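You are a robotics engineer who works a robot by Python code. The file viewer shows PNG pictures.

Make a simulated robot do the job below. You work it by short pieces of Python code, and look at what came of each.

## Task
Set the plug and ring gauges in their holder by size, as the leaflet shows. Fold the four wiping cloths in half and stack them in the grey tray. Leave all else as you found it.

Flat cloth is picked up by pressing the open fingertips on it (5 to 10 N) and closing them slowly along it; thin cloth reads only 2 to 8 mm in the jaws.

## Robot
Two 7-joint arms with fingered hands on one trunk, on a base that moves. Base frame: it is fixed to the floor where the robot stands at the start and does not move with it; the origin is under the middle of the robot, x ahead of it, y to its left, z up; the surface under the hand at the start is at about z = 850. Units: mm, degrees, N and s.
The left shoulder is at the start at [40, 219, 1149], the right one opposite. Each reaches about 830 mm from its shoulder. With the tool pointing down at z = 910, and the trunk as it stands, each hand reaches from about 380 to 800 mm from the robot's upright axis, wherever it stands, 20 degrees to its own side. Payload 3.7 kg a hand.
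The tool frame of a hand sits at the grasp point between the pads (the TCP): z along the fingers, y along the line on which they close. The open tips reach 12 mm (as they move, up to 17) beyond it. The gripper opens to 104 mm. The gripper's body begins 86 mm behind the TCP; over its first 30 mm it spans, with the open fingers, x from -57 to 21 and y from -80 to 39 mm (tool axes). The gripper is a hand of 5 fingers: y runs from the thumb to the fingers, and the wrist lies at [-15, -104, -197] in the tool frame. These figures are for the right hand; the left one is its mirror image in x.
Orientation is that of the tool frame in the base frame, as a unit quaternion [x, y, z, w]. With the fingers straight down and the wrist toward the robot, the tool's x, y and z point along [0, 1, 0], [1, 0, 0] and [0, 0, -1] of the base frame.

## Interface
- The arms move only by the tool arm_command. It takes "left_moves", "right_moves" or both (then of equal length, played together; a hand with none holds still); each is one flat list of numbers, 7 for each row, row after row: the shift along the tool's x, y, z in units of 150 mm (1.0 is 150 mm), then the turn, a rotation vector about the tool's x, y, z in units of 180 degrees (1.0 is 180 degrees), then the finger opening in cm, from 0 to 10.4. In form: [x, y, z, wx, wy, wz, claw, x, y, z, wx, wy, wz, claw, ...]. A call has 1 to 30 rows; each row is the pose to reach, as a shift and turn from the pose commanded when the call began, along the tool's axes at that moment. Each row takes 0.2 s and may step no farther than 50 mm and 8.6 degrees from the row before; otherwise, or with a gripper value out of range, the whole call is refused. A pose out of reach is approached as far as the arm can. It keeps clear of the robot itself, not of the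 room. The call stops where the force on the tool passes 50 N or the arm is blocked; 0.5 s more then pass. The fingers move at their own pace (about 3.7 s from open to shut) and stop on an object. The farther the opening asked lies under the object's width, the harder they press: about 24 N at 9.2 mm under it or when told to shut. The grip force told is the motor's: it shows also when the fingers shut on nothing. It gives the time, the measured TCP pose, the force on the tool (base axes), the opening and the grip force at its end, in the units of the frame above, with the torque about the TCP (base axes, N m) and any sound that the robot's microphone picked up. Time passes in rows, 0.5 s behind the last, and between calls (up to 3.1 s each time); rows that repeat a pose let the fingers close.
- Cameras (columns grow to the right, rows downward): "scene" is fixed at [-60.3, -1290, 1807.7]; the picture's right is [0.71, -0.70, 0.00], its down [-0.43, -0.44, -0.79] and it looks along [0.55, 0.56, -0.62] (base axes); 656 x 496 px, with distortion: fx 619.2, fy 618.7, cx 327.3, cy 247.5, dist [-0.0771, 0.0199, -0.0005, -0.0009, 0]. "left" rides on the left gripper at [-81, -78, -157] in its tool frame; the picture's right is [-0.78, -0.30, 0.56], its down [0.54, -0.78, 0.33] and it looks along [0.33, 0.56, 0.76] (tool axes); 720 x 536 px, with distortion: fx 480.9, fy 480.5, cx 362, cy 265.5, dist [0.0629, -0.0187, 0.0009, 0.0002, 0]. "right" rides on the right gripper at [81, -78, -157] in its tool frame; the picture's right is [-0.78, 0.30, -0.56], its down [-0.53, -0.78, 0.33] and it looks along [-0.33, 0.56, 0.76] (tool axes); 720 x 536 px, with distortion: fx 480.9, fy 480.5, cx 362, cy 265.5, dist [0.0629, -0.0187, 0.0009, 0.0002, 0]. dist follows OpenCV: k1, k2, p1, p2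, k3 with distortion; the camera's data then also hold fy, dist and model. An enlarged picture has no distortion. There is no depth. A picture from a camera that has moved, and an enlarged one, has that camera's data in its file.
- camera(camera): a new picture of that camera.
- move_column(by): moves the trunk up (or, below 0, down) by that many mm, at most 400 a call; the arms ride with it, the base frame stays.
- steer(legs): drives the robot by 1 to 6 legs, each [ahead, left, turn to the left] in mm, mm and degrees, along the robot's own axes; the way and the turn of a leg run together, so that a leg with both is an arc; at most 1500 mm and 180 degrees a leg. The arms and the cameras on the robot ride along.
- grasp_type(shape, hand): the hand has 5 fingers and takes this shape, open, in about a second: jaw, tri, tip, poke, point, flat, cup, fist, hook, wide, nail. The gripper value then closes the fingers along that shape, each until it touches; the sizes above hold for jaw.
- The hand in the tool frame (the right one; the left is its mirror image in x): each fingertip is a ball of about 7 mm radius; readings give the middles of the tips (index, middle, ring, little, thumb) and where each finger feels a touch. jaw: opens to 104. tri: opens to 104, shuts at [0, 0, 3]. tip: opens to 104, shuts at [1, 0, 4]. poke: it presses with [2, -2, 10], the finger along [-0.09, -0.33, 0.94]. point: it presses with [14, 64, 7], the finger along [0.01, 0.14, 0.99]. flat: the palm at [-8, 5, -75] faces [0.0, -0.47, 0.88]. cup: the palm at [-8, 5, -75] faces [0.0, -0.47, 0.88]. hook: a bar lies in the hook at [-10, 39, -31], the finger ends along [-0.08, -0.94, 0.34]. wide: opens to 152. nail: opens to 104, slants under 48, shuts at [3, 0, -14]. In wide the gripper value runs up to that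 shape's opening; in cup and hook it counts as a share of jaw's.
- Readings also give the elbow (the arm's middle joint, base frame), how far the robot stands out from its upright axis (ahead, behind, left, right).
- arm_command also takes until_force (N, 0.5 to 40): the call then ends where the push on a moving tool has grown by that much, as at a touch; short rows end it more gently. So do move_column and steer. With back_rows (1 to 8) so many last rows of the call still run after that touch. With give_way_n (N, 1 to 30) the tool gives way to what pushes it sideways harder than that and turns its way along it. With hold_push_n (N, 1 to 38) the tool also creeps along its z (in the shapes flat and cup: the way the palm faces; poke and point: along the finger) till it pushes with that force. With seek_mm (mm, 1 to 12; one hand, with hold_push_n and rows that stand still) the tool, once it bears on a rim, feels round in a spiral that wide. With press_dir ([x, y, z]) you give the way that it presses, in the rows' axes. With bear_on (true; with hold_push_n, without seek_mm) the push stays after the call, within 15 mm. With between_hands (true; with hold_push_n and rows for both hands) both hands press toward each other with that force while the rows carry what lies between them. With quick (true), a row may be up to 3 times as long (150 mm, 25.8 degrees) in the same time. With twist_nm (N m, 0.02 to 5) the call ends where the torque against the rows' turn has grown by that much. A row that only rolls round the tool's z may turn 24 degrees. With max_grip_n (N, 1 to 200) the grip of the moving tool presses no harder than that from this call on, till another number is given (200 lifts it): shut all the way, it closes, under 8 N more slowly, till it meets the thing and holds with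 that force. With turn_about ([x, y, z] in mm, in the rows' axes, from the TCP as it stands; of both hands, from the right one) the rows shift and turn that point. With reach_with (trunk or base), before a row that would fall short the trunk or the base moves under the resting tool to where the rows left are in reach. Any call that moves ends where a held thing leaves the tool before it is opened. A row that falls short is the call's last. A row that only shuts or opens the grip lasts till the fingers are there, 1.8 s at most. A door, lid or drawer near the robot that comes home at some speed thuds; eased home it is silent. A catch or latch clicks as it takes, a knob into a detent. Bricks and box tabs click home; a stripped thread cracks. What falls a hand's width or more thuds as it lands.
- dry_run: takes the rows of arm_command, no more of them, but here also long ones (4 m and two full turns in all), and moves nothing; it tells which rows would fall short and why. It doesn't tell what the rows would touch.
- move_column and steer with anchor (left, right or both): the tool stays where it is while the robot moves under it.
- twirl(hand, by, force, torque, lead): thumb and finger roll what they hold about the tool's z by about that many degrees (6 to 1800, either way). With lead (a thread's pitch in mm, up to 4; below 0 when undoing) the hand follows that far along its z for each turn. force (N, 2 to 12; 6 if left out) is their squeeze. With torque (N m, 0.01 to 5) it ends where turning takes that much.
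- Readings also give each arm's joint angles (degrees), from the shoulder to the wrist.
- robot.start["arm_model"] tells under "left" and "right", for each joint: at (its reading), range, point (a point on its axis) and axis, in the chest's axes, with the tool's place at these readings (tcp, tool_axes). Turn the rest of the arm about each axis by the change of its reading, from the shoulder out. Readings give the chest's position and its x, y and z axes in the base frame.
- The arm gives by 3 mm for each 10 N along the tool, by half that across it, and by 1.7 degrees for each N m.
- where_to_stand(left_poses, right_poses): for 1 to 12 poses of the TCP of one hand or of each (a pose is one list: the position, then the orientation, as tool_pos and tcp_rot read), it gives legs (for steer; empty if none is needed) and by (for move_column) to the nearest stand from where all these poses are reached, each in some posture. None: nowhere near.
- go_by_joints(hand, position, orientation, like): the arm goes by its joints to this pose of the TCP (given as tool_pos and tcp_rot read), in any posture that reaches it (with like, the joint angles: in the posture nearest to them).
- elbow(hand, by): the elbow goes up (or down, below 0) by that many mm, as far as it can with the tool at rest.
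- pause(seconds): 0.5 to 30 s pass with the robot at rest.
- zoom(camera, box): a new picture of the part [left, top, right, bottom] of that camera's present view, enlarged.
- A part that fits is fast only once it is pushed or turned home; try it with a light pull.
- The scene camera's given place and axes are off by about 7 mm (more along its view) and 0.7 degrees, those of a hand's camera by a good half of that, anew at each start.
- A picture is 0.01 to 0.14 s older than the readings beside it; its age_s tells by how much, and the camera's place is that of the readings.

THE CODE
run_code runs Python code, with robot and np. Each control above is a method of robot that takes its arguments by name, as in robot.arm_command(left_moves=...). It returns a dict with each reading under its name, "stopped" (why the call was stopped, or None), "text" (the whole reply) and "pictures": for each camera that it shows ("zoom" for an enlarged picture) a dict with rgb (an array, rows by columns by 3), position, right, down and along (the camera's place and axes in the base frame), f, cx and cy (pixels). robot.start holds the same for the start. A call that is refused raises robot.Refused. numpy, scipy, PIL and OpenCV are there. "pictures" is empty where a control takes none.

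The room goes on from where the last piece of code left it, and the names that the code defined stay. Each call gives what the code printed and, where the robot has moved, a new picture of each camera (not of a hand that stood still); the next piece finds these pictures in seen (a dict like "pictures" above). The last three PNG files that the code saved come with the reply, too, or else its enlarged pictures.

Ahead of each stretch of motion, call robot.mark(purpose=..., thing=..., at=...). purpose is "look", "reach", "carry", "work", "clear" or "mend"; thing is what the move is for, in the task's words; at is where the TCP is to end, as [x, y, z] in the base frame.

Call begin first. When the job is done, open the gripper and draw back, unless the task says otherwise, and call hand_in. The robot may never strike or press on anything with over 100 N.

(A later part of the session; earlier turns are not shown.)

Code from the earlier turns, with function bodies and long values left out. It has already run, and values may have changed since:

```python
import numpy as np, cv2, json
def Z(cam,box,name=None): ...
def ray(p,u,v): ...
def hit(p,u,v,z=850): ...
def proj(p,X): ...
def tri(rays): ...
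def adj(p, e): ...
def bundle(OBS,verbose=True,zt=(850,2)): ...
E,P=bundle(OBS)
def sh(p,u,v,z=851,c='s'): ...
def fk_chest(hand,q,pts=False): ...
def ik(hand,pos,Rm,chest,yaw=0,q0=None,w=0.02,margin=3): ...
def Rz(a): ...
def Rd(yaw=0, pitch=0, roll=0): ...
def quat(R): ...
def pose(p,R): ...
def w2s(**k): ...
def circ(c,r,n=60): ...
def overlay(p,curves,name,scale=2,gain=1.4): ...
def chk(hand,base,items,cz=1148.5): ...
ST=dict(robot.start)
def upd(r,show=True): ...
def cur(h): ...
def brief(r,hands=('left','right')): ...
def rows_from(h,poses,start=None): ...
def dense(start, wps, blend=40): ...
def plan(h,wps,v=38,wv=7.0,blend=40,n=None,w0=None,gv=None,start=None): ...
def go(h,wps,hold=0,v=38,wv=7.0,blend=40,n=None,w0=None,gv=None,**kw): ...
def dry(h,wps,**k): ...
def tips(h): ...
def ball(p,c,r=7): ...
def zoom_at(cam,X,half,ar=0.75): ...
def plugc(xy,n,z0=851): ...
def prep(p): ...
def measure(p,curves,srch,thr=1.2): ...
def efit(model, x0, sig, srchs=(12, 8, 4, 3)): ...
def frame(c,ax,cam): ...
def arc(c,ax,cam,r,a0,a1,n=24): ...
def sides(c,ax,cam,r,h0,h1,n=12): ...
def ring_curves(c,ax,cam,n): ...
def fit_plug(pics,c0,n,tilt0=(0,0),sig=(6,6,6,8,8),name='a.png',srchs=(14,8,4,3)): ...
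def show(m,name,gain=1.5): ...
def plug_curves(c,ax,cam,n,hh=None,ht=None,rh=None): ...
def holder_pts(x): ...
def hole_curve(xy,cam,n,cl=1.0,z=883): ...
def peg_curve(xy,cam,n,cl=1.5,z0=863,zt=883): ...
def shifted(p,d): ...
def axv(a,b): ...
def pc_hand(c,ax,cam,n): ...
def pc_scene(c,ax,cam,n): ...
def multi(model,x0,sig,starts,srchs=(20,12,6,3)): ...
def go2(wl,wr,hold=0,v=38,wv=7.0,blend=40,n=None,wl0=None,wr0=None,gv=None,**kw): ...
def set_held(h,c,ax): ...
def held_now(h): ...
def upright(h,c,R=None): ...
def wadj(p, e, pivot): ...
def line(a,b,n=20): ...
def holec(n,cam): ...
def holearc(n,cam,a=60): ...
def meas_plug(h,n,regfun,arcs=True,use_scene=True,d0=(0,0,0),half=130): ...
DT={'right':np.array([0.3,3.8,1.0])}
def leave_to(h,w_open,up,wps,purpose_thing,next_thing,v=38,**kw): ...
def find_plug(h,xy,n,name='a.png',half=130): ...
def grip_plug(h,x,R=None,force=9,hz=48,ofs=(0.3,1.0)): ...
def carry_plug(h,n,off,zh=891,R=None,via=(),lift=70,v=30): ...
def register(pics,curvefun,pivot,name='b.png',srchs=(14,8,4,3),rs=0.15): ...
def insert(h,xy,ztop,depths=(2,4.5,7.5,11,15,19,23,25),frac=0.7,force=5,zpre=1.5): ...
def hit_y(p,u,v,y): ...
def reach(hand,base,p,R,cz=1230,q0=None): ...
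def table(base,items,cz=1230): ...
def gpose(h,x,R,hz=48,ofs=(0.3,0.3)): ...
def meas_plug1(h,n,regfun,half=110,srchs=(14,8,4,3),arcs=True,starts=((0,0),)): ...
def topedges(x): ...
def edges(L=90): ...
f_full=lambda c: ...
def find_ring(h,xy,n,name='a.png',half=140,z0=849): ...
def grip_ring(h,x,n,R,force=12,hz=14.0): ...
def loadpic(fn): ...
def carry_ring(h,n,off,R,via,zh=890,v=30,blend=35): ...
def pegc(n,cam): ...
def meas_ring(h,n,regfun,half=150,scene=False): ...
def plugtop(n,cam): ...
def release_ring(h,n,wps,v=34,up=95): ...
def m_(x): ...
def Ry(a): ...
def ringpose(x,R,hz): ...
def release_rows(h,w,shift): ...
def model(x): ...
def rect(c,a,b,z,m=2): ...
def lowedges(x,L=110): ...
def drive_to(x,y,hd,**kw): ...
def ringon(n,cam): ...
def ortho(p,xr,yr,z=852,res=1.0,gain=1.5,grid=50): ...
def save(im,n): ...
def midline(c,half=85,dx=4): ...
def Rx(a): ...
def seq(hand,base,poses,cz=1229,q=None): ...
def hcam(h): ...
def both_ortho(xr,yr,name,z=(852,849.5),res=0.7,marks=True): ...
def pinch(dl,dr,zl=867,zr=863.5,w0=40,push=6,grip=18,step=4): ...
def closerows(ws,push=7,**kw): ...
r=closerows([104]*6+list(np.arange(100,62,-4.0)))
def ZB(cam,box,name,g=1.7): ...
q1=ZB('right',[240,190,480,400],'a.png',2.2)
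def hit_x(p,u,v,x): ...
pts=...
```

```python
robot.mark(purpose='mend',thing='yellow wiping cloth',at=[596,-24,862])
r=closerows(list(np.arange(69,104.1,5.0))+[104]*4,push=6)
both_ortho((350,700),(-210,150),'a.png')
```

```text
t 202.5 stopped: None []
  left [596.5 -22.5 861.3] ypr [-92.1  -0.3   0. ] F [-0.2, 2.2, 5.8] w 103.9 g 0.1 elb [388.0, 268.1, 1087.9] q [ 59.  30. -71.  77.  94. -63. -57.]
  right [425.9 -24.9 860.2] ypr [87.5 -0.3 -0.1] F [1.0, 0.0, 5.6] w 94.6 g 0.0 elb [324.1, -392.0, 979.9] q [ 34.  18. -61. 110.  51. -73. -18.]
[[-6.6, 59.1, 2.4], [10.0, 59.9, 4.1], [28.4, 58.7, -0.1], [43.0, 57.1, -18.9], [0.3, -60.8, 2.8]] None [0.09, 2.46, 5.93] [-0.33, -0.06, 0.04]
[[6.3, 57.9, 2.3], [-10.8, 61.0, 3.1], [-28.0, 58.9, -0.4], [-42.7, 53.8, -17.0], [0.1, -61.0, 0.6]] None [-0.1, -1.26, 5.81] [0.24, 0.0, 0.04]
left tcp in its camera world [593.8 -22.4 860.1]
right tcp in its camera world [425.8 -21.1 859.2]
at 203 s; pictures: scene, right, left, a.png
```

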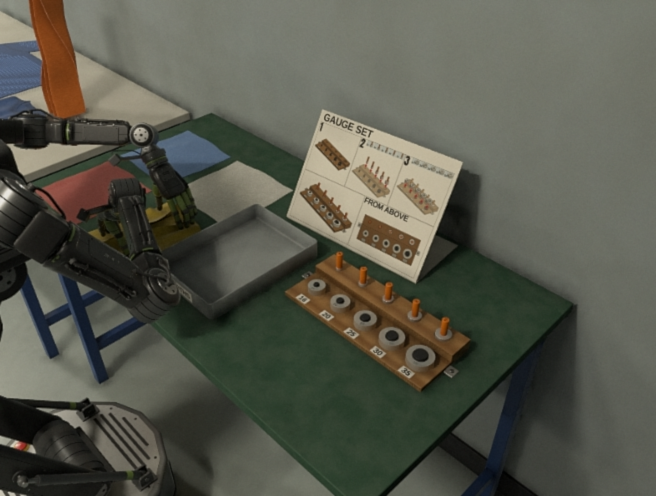

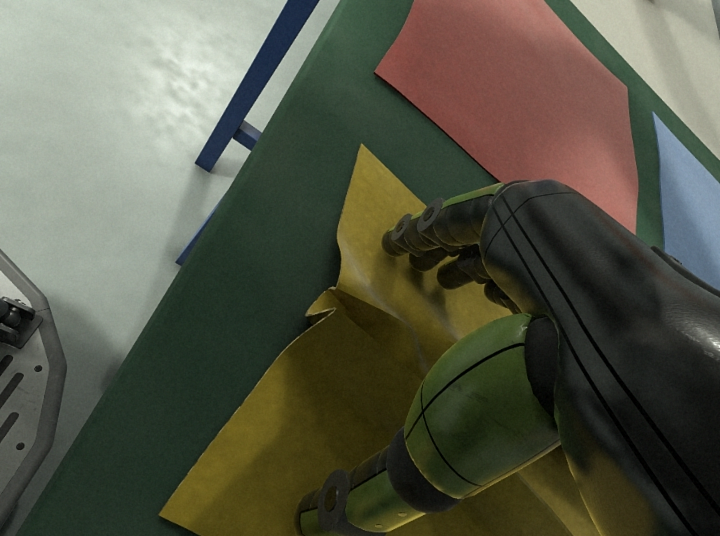

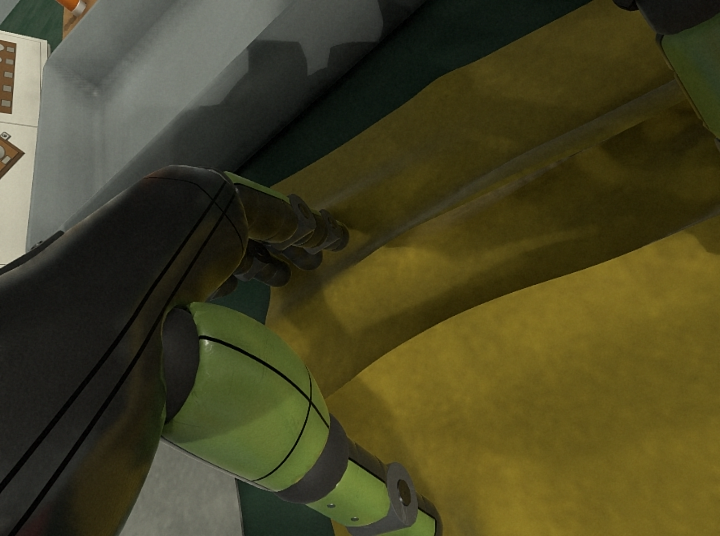

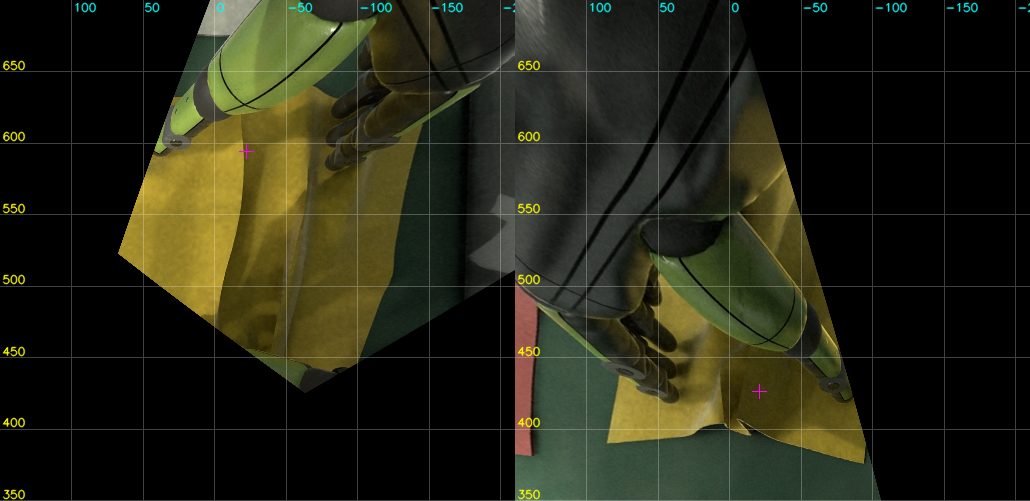

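```python
q3=ZB('scene',[70,170,220,285],'b.png',2)
save(ortho(q3,(350,700),(-210,150),852,0.6,gain=2),'a.png')
q1=ZB('right',[220,200,480,400],'c.png',1.6)
```

```text
at 205 s; pictures: b.png, a.png, c.png
```

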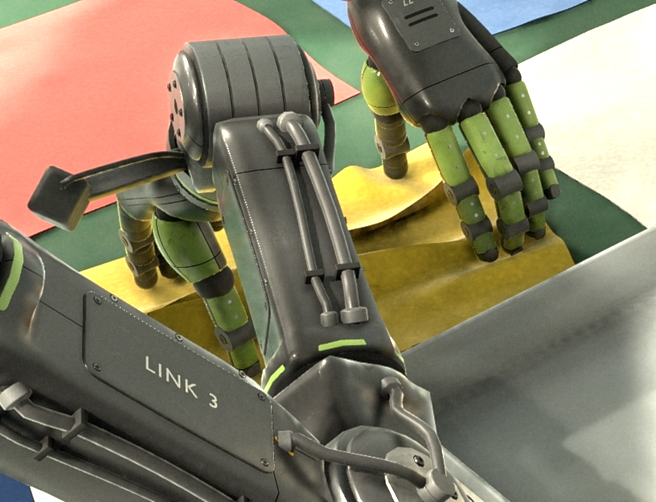

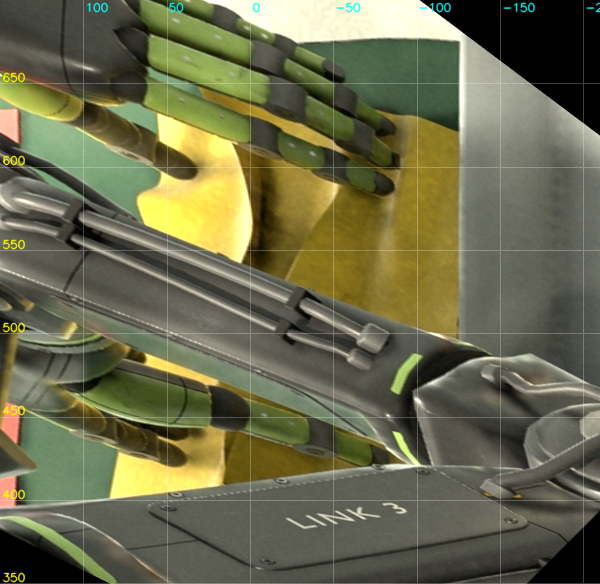

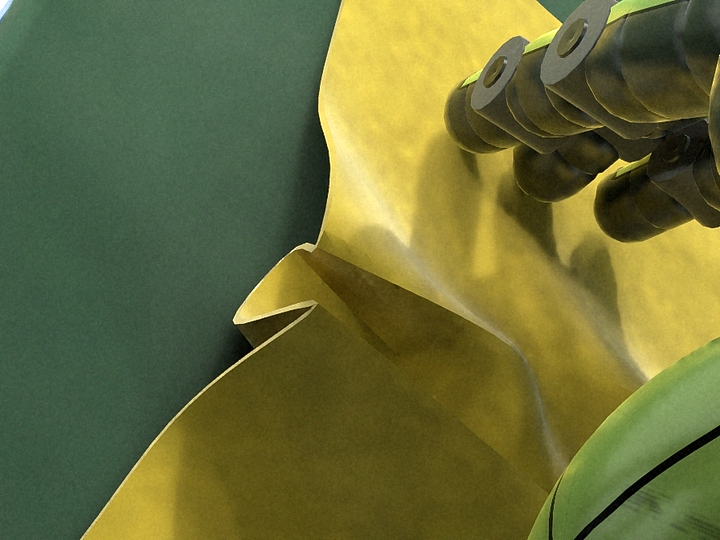

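```python
RL=Rd(-92.5,1.7);RR=Rd(87.5,1.7)
pl,Rl=cur('left');pr,Rr=cur('right')
def rows2(a,b,**kw): return brief(robot.arm_command(left_moves=rows_from('left',a),right_moves=rows_from('right',b),**kw))
a=[(pl+[0,0,6],Rl,104)]+plan('left',[([596,-28,892],RL,58),([596,-33,890],RL,58),([596,-33,865],RL,58)],n=14,blend=10,start=(pl+[0,0,6],Rl))
b=[(pr+[0,0,6],Rr,104)]+plan('right',[([426,-18,892],RR,40),([426,-11,890],RR,40),([426,-11,864],RR,40)],n=14,blend=10,start=(pr+[0,0,6],Rr))
r=rows2(a,b)
def cop(r):
    for h in('left','right'):
        F=np.array(r.get(h+'_mean force') or r[h+'_ft_force']);M=np.array(r[h+'_moment'])-M0[h];R=cur(h)[1]
        c=np.array([-M[1],M[0],0])/max(F[2],0.5)*1000
        print(h,'Fz %.1f'%F[2],'centre of pressure in tool x,y',(R.T@c)[:2].round(0),'tips',[ST[h+'_fingertips'][i] for i in(0,1,4)])
M0={h:np.array(r[h+'_moment']) for h in('left','right')};print(M0,r['left_ft_force'],r['right_ft_force'])
def stand(wl,wr,push,**kw):
    return brief(robot.arm_command(left_moves=sum([[0]*6+[float(w)/10] for w in wl],[]),right_moves=sum([[0]*6+[float(w)/10] for w in wr],[]),hold_push_n=push,**kw))
r=stand([58]*5,[40]*5,8);cop(r)
```

```text
t 211.1 stopped: None []
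  left [595.1 -34.6 862.9] ypr [-92.7  -1.1  -0.1] F [0.1, -0.2, 2.6] w 59.1 g 0.0 elb [389.9, 260.9, 1084.0] q [ 58.  29. -70.  77.  94. -64. -57.]
  right [426.4 -13.1 863.9] ypr [87.4 -1.   0.1] F [0.0, -2.4, 5.3] w 40.3 g 0.0 elb [327.0, -381.9, 978.8] q [ 34.  16. -62. 109.  51. -73. -17.]
{'left': array([ 0.1, -0.1,  0. ]), 'right': array([-0.2,  0. ,  0. ])} [0.1, -0.2, 2.6] [0.0, -2.4, 5.3]
t 212.6 stopped: None []
  left [595.3 -35.1 862.3] ypr [-92.6  -0.9   0.1] F [0.2, 1.2, 7.1] w 58.5 g 0.0 elb [390.1, 259.8, 1084.0] q [ 58.  28. -70.  76.  94. -64. -57.]
  right [426.4 -13.2 863.4] ypr [87.4 -0.8  0.1] F [-0.3, -4.2, 9.0] w 39.2 g 0.0 elb [327.8, -382.0, 978.8] q [ 35.  16. -62. 109.  51. -73. -17.]
left Fz 6.9 centre of pressure in tool x,y [ -1. -13.] tips [[-5.8, 36.3, 4.4], [11.2, 36.3, 4.2], [-0.4, -38.4, 2.8]]
right Fz 7.1 centre of pressure in tool x,y [  2. -21.] tips [[5.6, 26.2, 3.7], [-10.6, 27.4, 3.5], [0.5, -29.7, 3.0]]
at 213 s; pictures: scene, right, left
```

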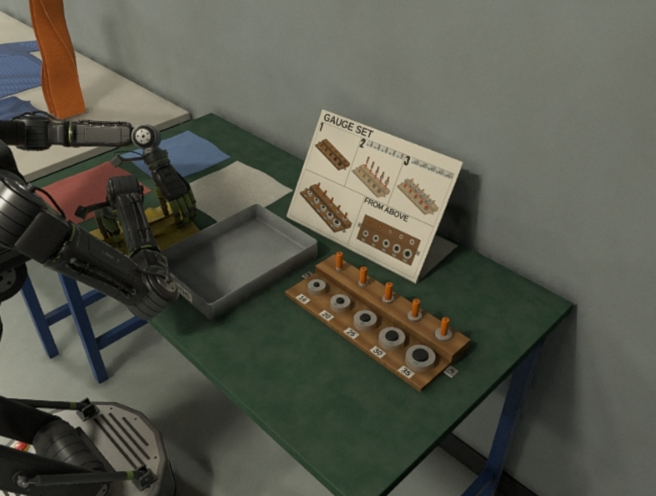

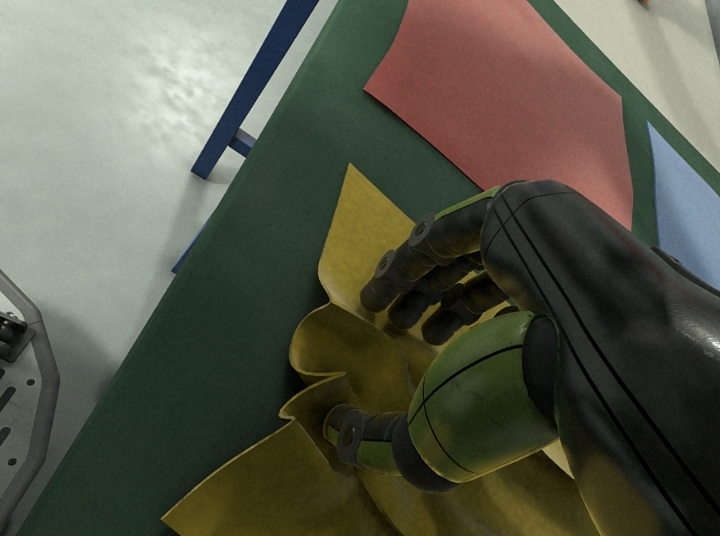

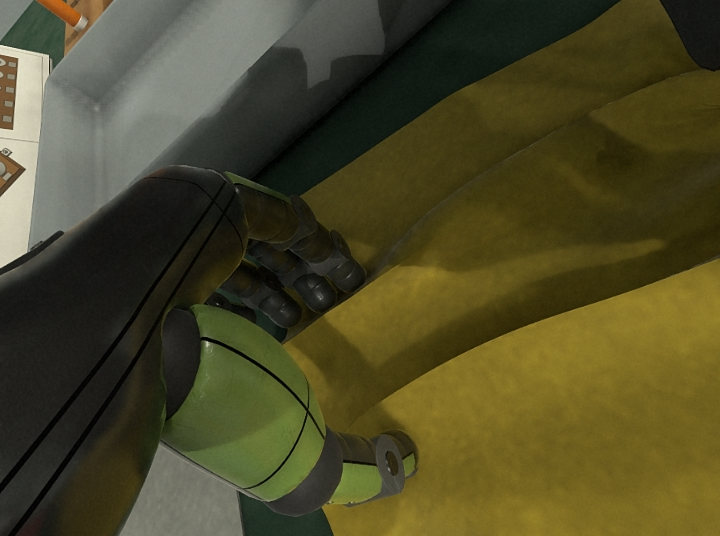

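```python
M0={'left':np.array([-0.01,-0.08,0.05]),'right':np.array([0,0.06,0.03])};cop(r)
wl=list(np.linspace(58,104,14))[1:]+[104]*2;wr=list(np.linspace(40,104,14))[1:]+[104]*2
r=stand(wl,wr,8);cop(r)
both_ortho((350,700),(-210,150),'a.png')
q3=ZB('scene',[70,170,220,285],'b.png',2)
```

```text
left Fz 6.9 centre of pressure in tool x,y [ -4. -25.] tips [[-5.8, 36.3, 4.4], [11.2, 36.3, 4.2], [-0.4, -38.4, 2.8]]
right Fz 7.1 centre of pressure in tool x,y [ -5. -46.] tips [[5.6, 26.2, 3.7], [-10.6, 27.4, 3.5], [0.5, -29.7, 3.0]]
t 228.0 stopped: None []
  left [595.9 -35.3 860.4] ypr [-92.6  -1.4   0. ] F [0.3, 0.0, 8.3] w 98.6 g 0.1 elb [390.0, 259.0, 1082.2] q [ 58.  28. -70.  76.  94. -63. -58.]
  right [426.4 -10.7 860.3] ypr [87.5 -1.   0. ] F [0.5, 0.8, 8.4] w 92.4 g 0.1 elb [326.9, -381.2, 979.1] q [ 34.  16. -62. 108.  51. -72. -17.]
left Fz 7.9 centre of pressure in tool x,y [-5.  3.] tips [[-5.9, 58.0, 2.9], [10.9, 59.0, 4.5], [-2.3, -55.5, 1.3]]
right Fz 7.8 centre of pressure in tool x,y [-12. -32.] tips [[5.8, 56.9, 3.0], [-10.7, 58.7, 5.1], [1.2, -55.3, 1.3]]
left tcp in its camera world [593.2 -35.2 859.2]
right tcp in its camera world [426.3  -6.9 859.4]
at 228 s; pictures: scene, right, left, a.png, b.png
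```

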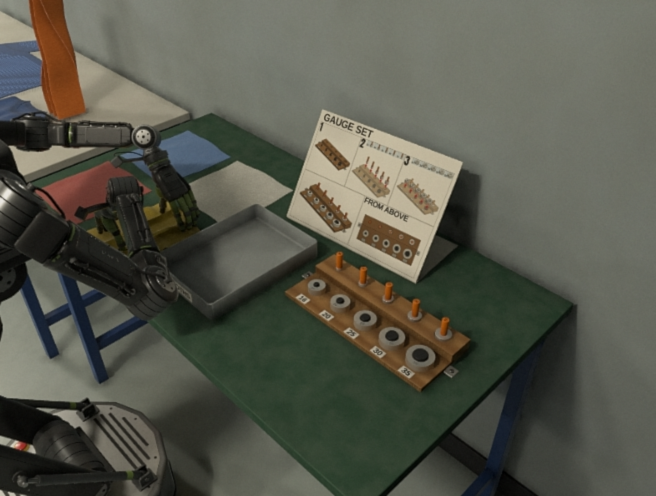

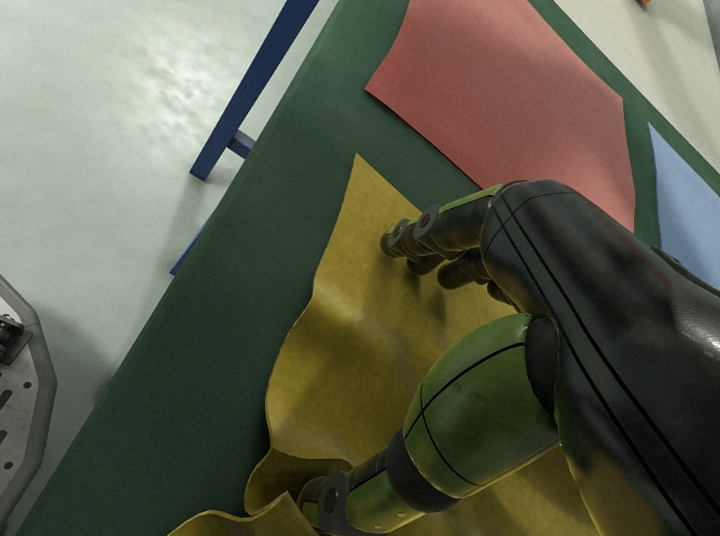

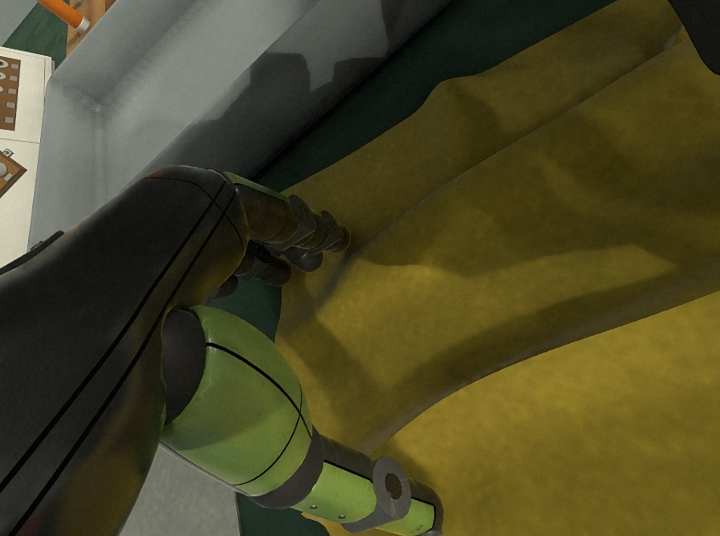

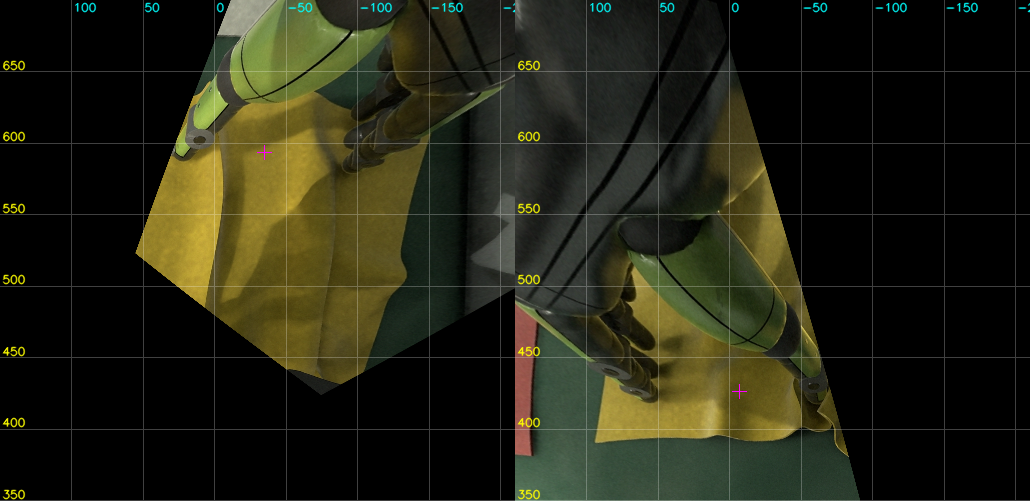

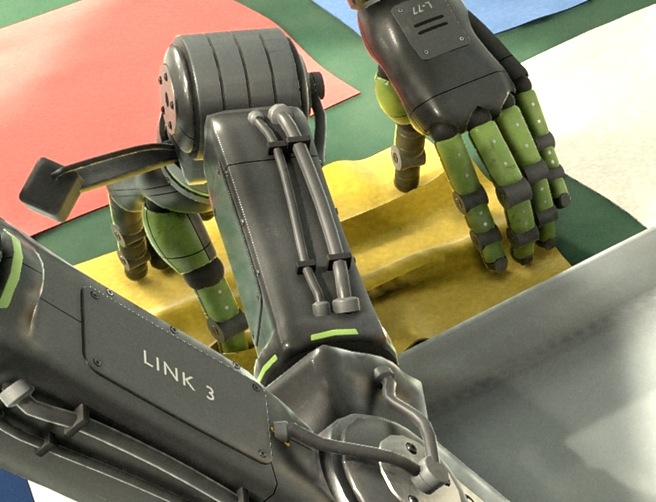

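```python
pl,Rl=cur('left');pr,Rr=cur('right')
r=go2([(pl+[0,0,25],Rl,104),([600,-15,950],RL,104)],[(pr+[0,0,25],Rr,104),([430,-45,950],RR,104)],v=25,blend=15)
both_ortho((350,700),(-210,150),'a.png',res=0.6)
q3=ZB('scene',[70,170,220,285],'b.png',2)
```

```text
t 232.1 stopped: None []
  left [599.8 -14.6 945.4] ypr [-92.6  -1.4  -0.2] F [0.2, -0.3, 0.3] w 103.6 g 0.1 elb [393.9, 282.0, 1116.9] q [ 64.  33. -66.  83.  97. -72. -52.]
  right [430.  -47.2 945.9] ypr [87.4 -2.1  0.2] F [-0.1, -0.3, -0.4] w 101.1 g 0.0 elb [351.0, -406.0, 1007.0] q [ 41.  20. -54. 119.  60. -81. -12.]
left tcp in its camera world [597.1 -14.5 944.2]
right tcp in its camera world [429.9 -43.4 945. ]
at 232 s; pictures: scene, right, left, a.png, b.png
```

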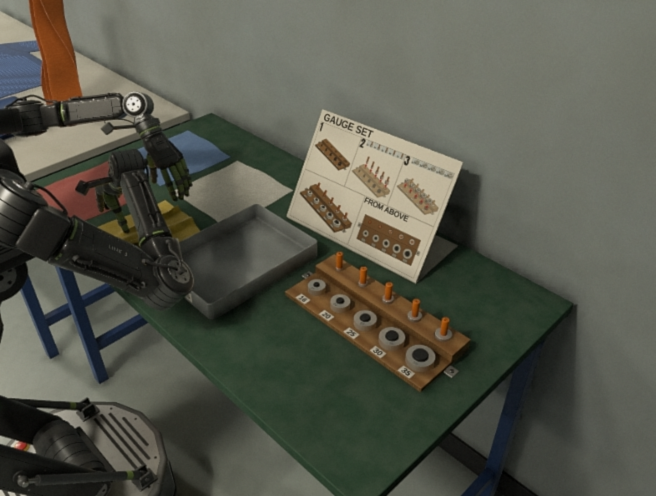

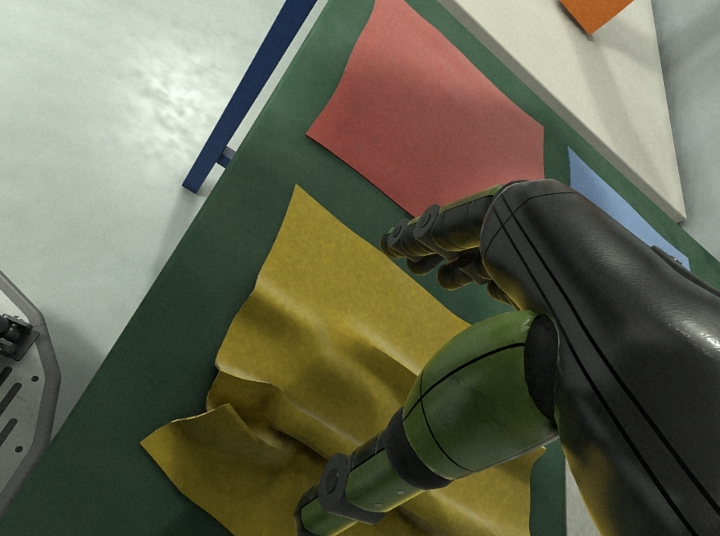

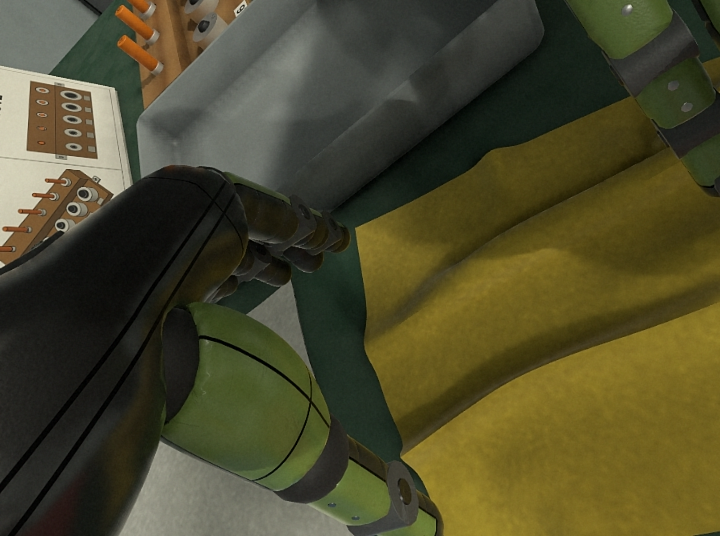

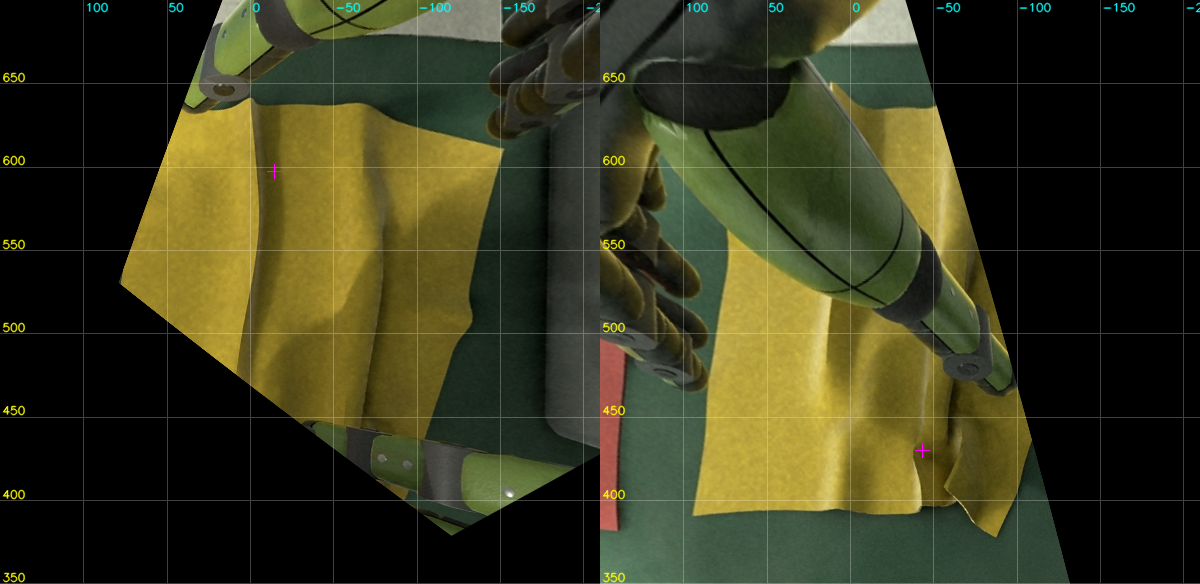

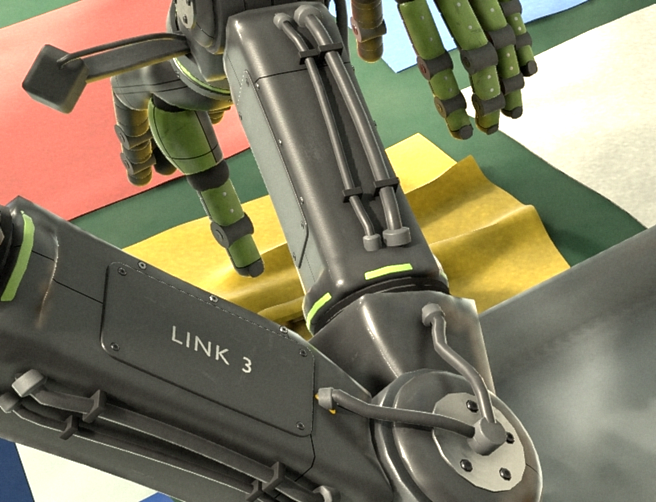

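```python
TH=np.array([0,-59.5,1.5])
def thumb_pose(h,xyz,R): return np.array(xyz,float)-R@(TH+DT[h])
RLp=Rd(-92,15);RRp=Rd(88,15)
tl=thumb_pose('left',[597,59,861],RLp);tr=thumb_pose('right',[422,-92,861],RRp)
robot.mark(purpose='mend',thing='yellow wiping cloth',at=tr.tolist())
r=go2([(tl+[0,0,30],RLp,104),(tl,RLp,104)],[(tr+[0,0,30],RRp,104),(tr,RRp,104)],v=20,wv=5,blend=15)
for h in('left','right'): print(h,'thumb',tips(h)[4]+cur(h)[1]@DT[h])
both_ortho((350,700),(-210,150),'a.png',res=0.6)
```

```text
t 234.0 stopped: None []
  left [597.6   1.5 879.1] ypr [-91.9 -15.1   0. ] F [-0.2, -0.2, 0.2] w 103.6 g 0.0 elb [358.9, 293.1, 1069.1] q [ 51.  35. -60.  75. 108. -65. -73.]
  right [423.7 -38.4 878. ] ypr [ 88.2 -14.9  -0.1] F [-0.3, -0.1, -0.3] w 100.8 g 0.2 elb [285.1, -436.1, 971.9] q [ 26.  26. -54. 114.  62. -60. -30.]
left thumb [597.1  58.4 860.9]
right thumb [421.  -91.2 860.6]
left tcp in its camera world [594.9   1.3 877.9]
right tcp in its camera world [423.5 -34.5 878. ]
at 234 s; pictures: scene, right, left, a.png
```

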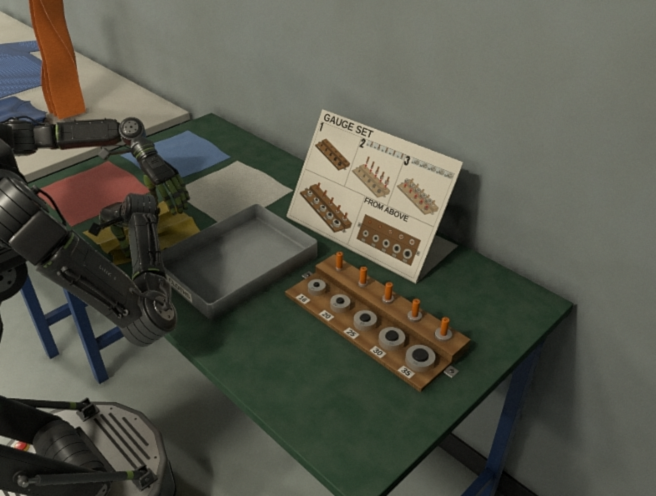

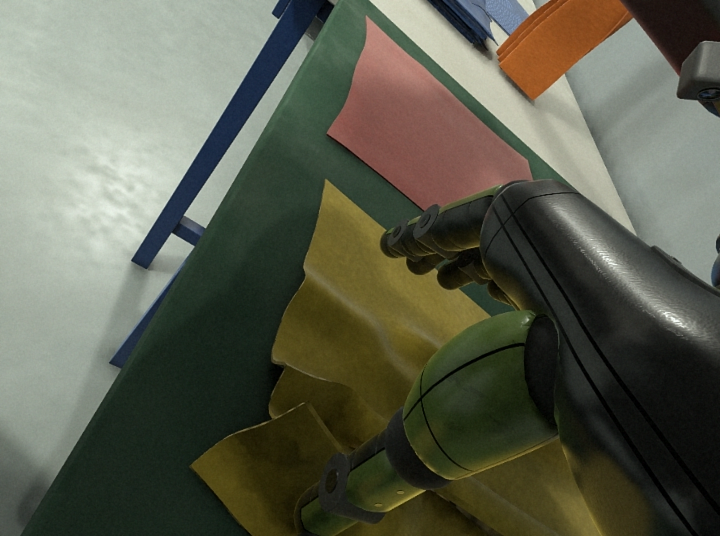

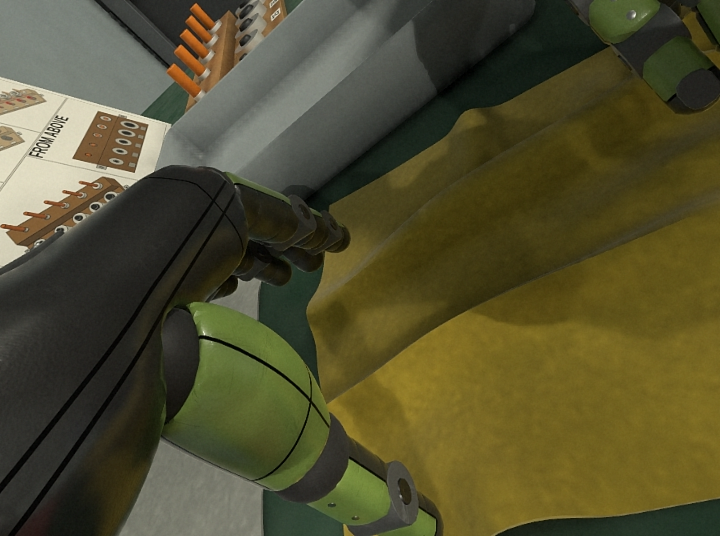

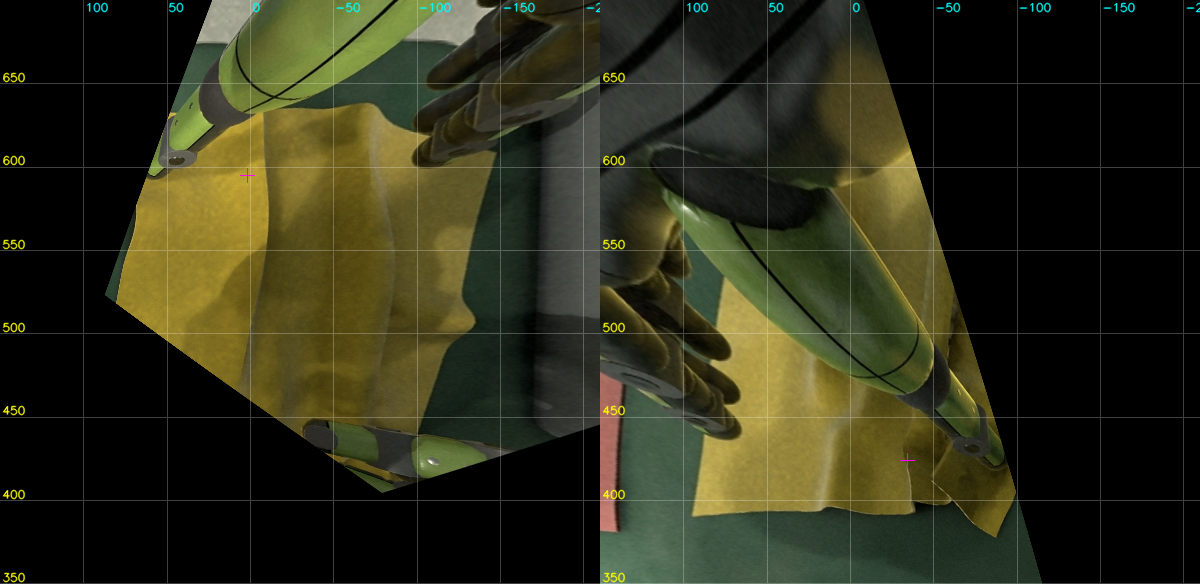

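```python
def drag2(dl,dr,push,n=12,pre=4,wl=104,wr=104):
    pl,Rl=cur('left');pr,Rr=cur('right');u=np.r_[np.zeros(pre),np.linspace(0,1,n+1)[1:],1]
    a=[(pl+np.array([*dl,0])*s,Rl,wl) for s in u];b=[(pr+np.array([*dr,0])*s,Rr,wr) for s in u]
    d=(Rl.T@[0,0,-1.]+Rr.T@[0,0,-1.])/2
    return rows2(a,b,hold_push_n=push,press_dir=[float(v) for v in d])
r=drag2((-6,36),(3,-52),4)
both_ortho((350,700),(-210,150),'a.png',res=0.6)
q3=ZB('scene',[70,170,220,285],'b.png',2)
```

```text
t 237.9 stopped: None []
  left [591.7  37.3 873. ] ypr [-91.9 -14.8   0.1] F [0.2, -1.0, 3.3] w 103.6 g 0.1 elb [345.1, 309.8, 1069.1] q [ 49.  38. -58.  75. 109. -67. -76.]
  right [427.2 -91.  873.1] ypr [ 88.2 -14.7  -0.1] F [0.4, 0.4, 3.2] w 98.0 g 0.0 elb [267.9, -479.0, 988.0] q [ 25.  34. -50. 116.  70. -59. -36.]
left tcp in its camera world [589.   37.1 871.8]
right tcp in its camera world [427.  -87.1 873.1]
at 238 s; pictures: scene, right, left, a.png, b.png
```

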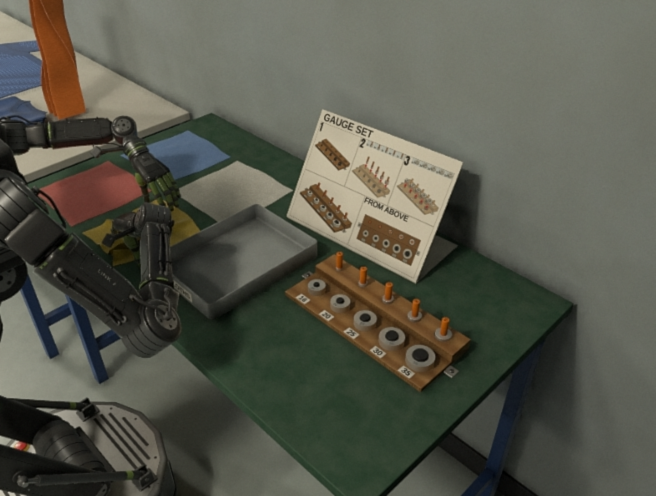

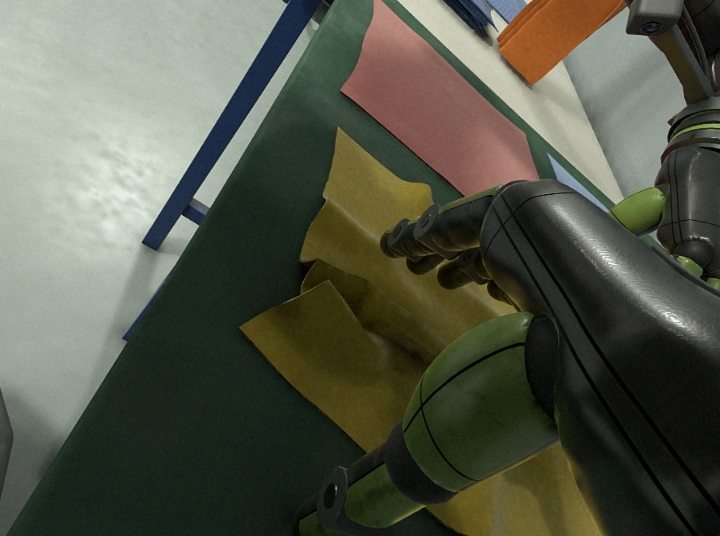

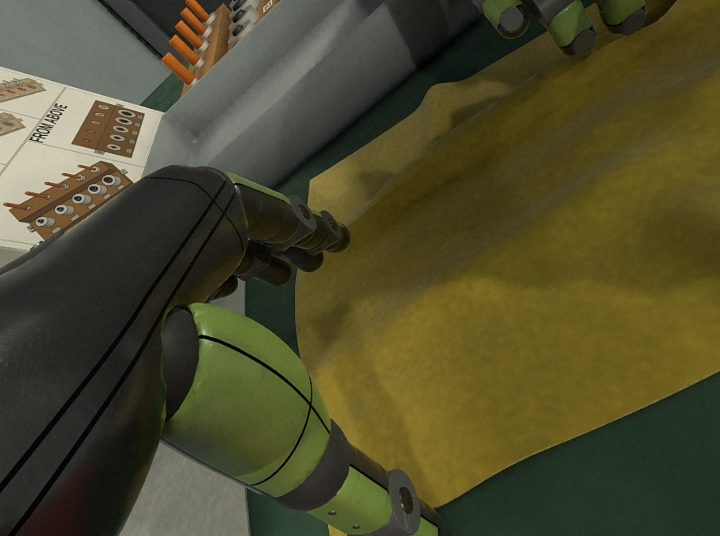

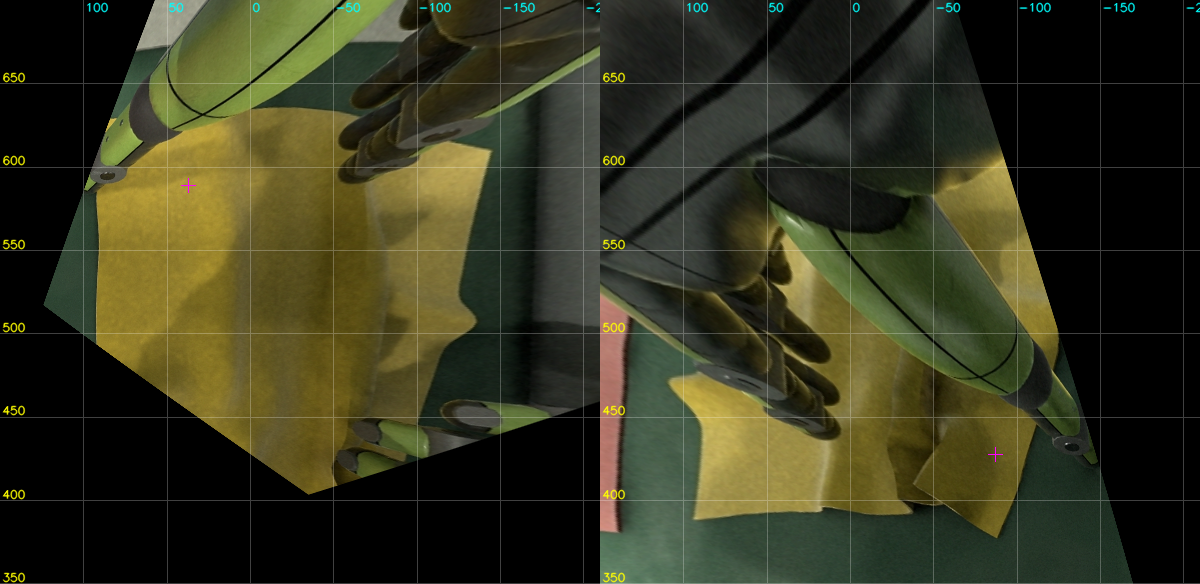

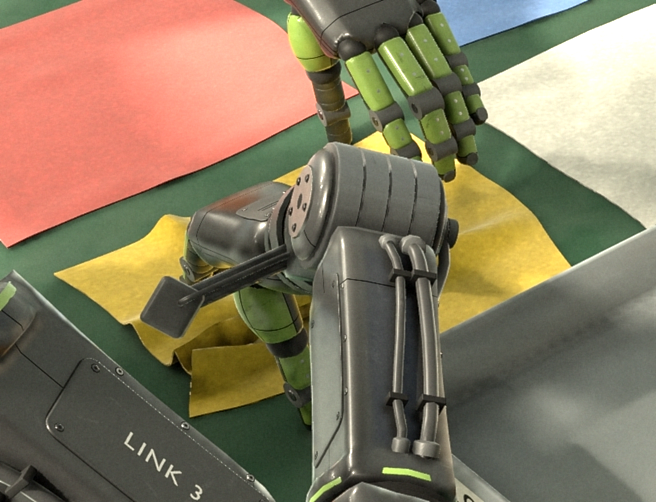

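```python
print(r['text'])
q1=ZB('right',[200,200,460,395],'a.png',2);q2=ZB('scene',[95,225,165,280],'b.png',2.2)
```

```text
time: 237.9
left_tool_pos: [591.7, 37.3, 873.0]
left_tcp_rot: [0.992, -0.016, -0.001, 0.129]
left_ft_force: [0.2, -1.0, 3.3]
left_moment: [0.12, -0.08, 0.02]
left_width: 103.6
left_grasp_force: 0.1
left_shape: jaw
left_fingertips: [[-5.9, 58.0, 2.9], [10.9, 59.0, 4.5], [28.0, 60.4, 0.2], [43.2, 56.9, -19.5], [-0.5, -62.1, 0.8]]
left_touch: [-, -, -, -, [-2.6, -68.1, 6.2]]
left_joint angles: [49.4, 38.5, -57.5, 74.8, 109.2, -67.0, -76.4]
left_elbow: [345.1, 309.8, 1069.1]
right_tool_pos: [427.2, -91.0, 873.1]
right_tcp_rot: [0.016, 0.992, 0.128, 0.003]
right_ft_force: [0.4, 0.4, 3.2]
right_moment: [-0.16, 0.05, 0.02]
right_width: 98.0
right_grasp_force: 0.0
right_shape: jaw
right_fingertips: [[5.8, 56.9, 3.0], [-10.7, 58.7, 5.1], [-27.7, 60.2, 0.7], [-43.0, 55.4, -18.4], [1.0, -62.7, 0.1]]
right_touch: [-, -, -, -, [3.9, -69.1, 6.0]]
right_joint angles: [24.6, 34.2, -50.2, 116.5, 69.6, -58.6, -35.9]
right_elbow: [267.9, -479.0, 988.0]
left joints allow a turn about the tool's z of: [110.0, -220.0]
right joints allow a turn about the tool's z of: [110.0, -250.0]
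trunk travel left (down, up): [-466.0, 5.0]
robot x, y, heading: [101.8, -91.2, 0.1]
stands out: [550.0, 290.0, 480.0, 460.0]
chest position: [104.8, -93.9, 1228.6]
chest axes: [[1.0, 0.0033, -0.0017], [-0.0033, 1.0, -0.0002], [0.0017, 0.0002, 1.0]]
at 238 s; pictures: a.png, b.png
```

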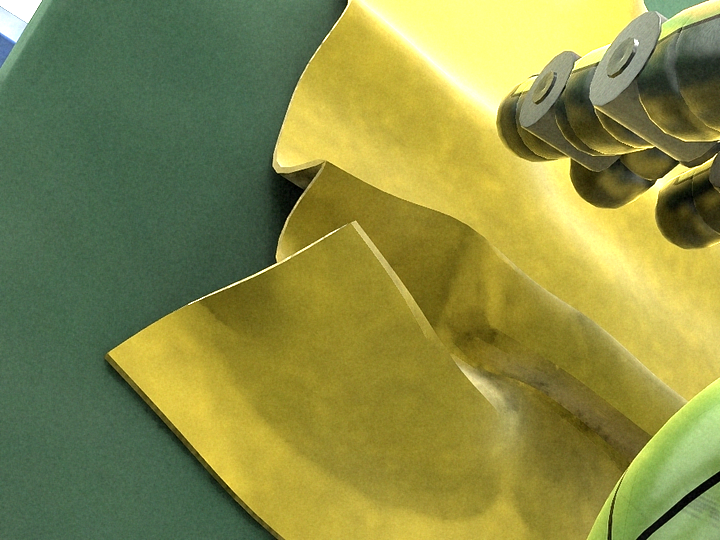

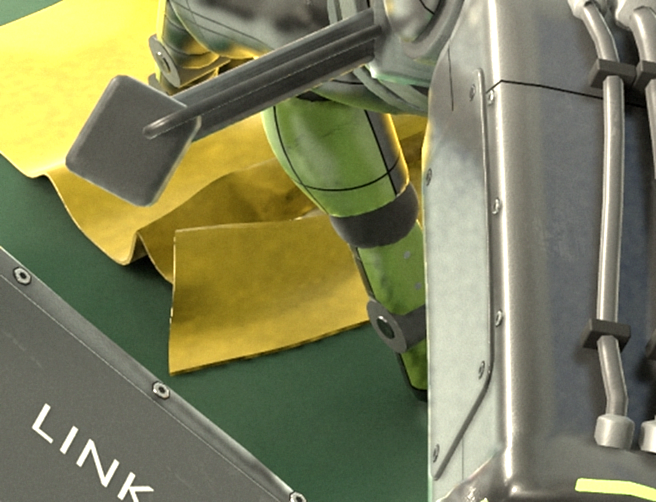

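```python
pl,Rl=cur('left');pr,Rr=cur('right')
RL=Rd(-92,-2);RR=Rd(88,7)
r=go2([(pl+[0,0,28],Rl,104),([592,-57,893],RL,104)],[(pr+[0,0,28],Rr,104),([422,-5,900],RR,104)],v=24,wv=5,blend=15)
r=brief(robot.grasp_type(shape='wide',hand='right'),('right',));print(ST['right_fingertips'])
both_ortho((350,700),(-210,150),'a.png',res=0.6)
```

```text
t 239.7 stopped: None []
  left [592.  -56.1 892.8] ypr [-92.1   1.7  -0. ] F [0.1, 0.1, 0.5] w 103.6 g 0.0 elb [401.9, 250.9, 1096.0] q [ 62.  26. -70.  80.  90. -66. -48.]
  right [421.8  -4.7 898.9] ypr [88.1 -7.2  0.3] F [-0.2, -0.3, 0.1] w 103.0 g 0.0 elb [327.0, -389.0, 980.9] q [ 35.  17. -59. 113.  54. -71. -17.]
t 240.6 stopped: None []
  right [422.1  -4.9 899. ] ypr [88.  -7.3  0.4] F [-0.2, -0.2, 0.1] w 150.6 g 0.1 elb [327.0, -389.0, 980.9] q [ 35.  17. -59. 114.  54. -71. -17.]
[[5.4, 82.5, -14.2], [-10.9, 82.7, -12.2], [-27.1, 83.1, -15.2], [-43.7, 72.6, -33.2], [1.8, -82.7, -15.0]]
left tcp in its camera world [589.5 -56.4 891.7]
right tcp in its camera world [421.9  -1.  898.5]
at 241 s; pictures: scene, right, left, a.png
```

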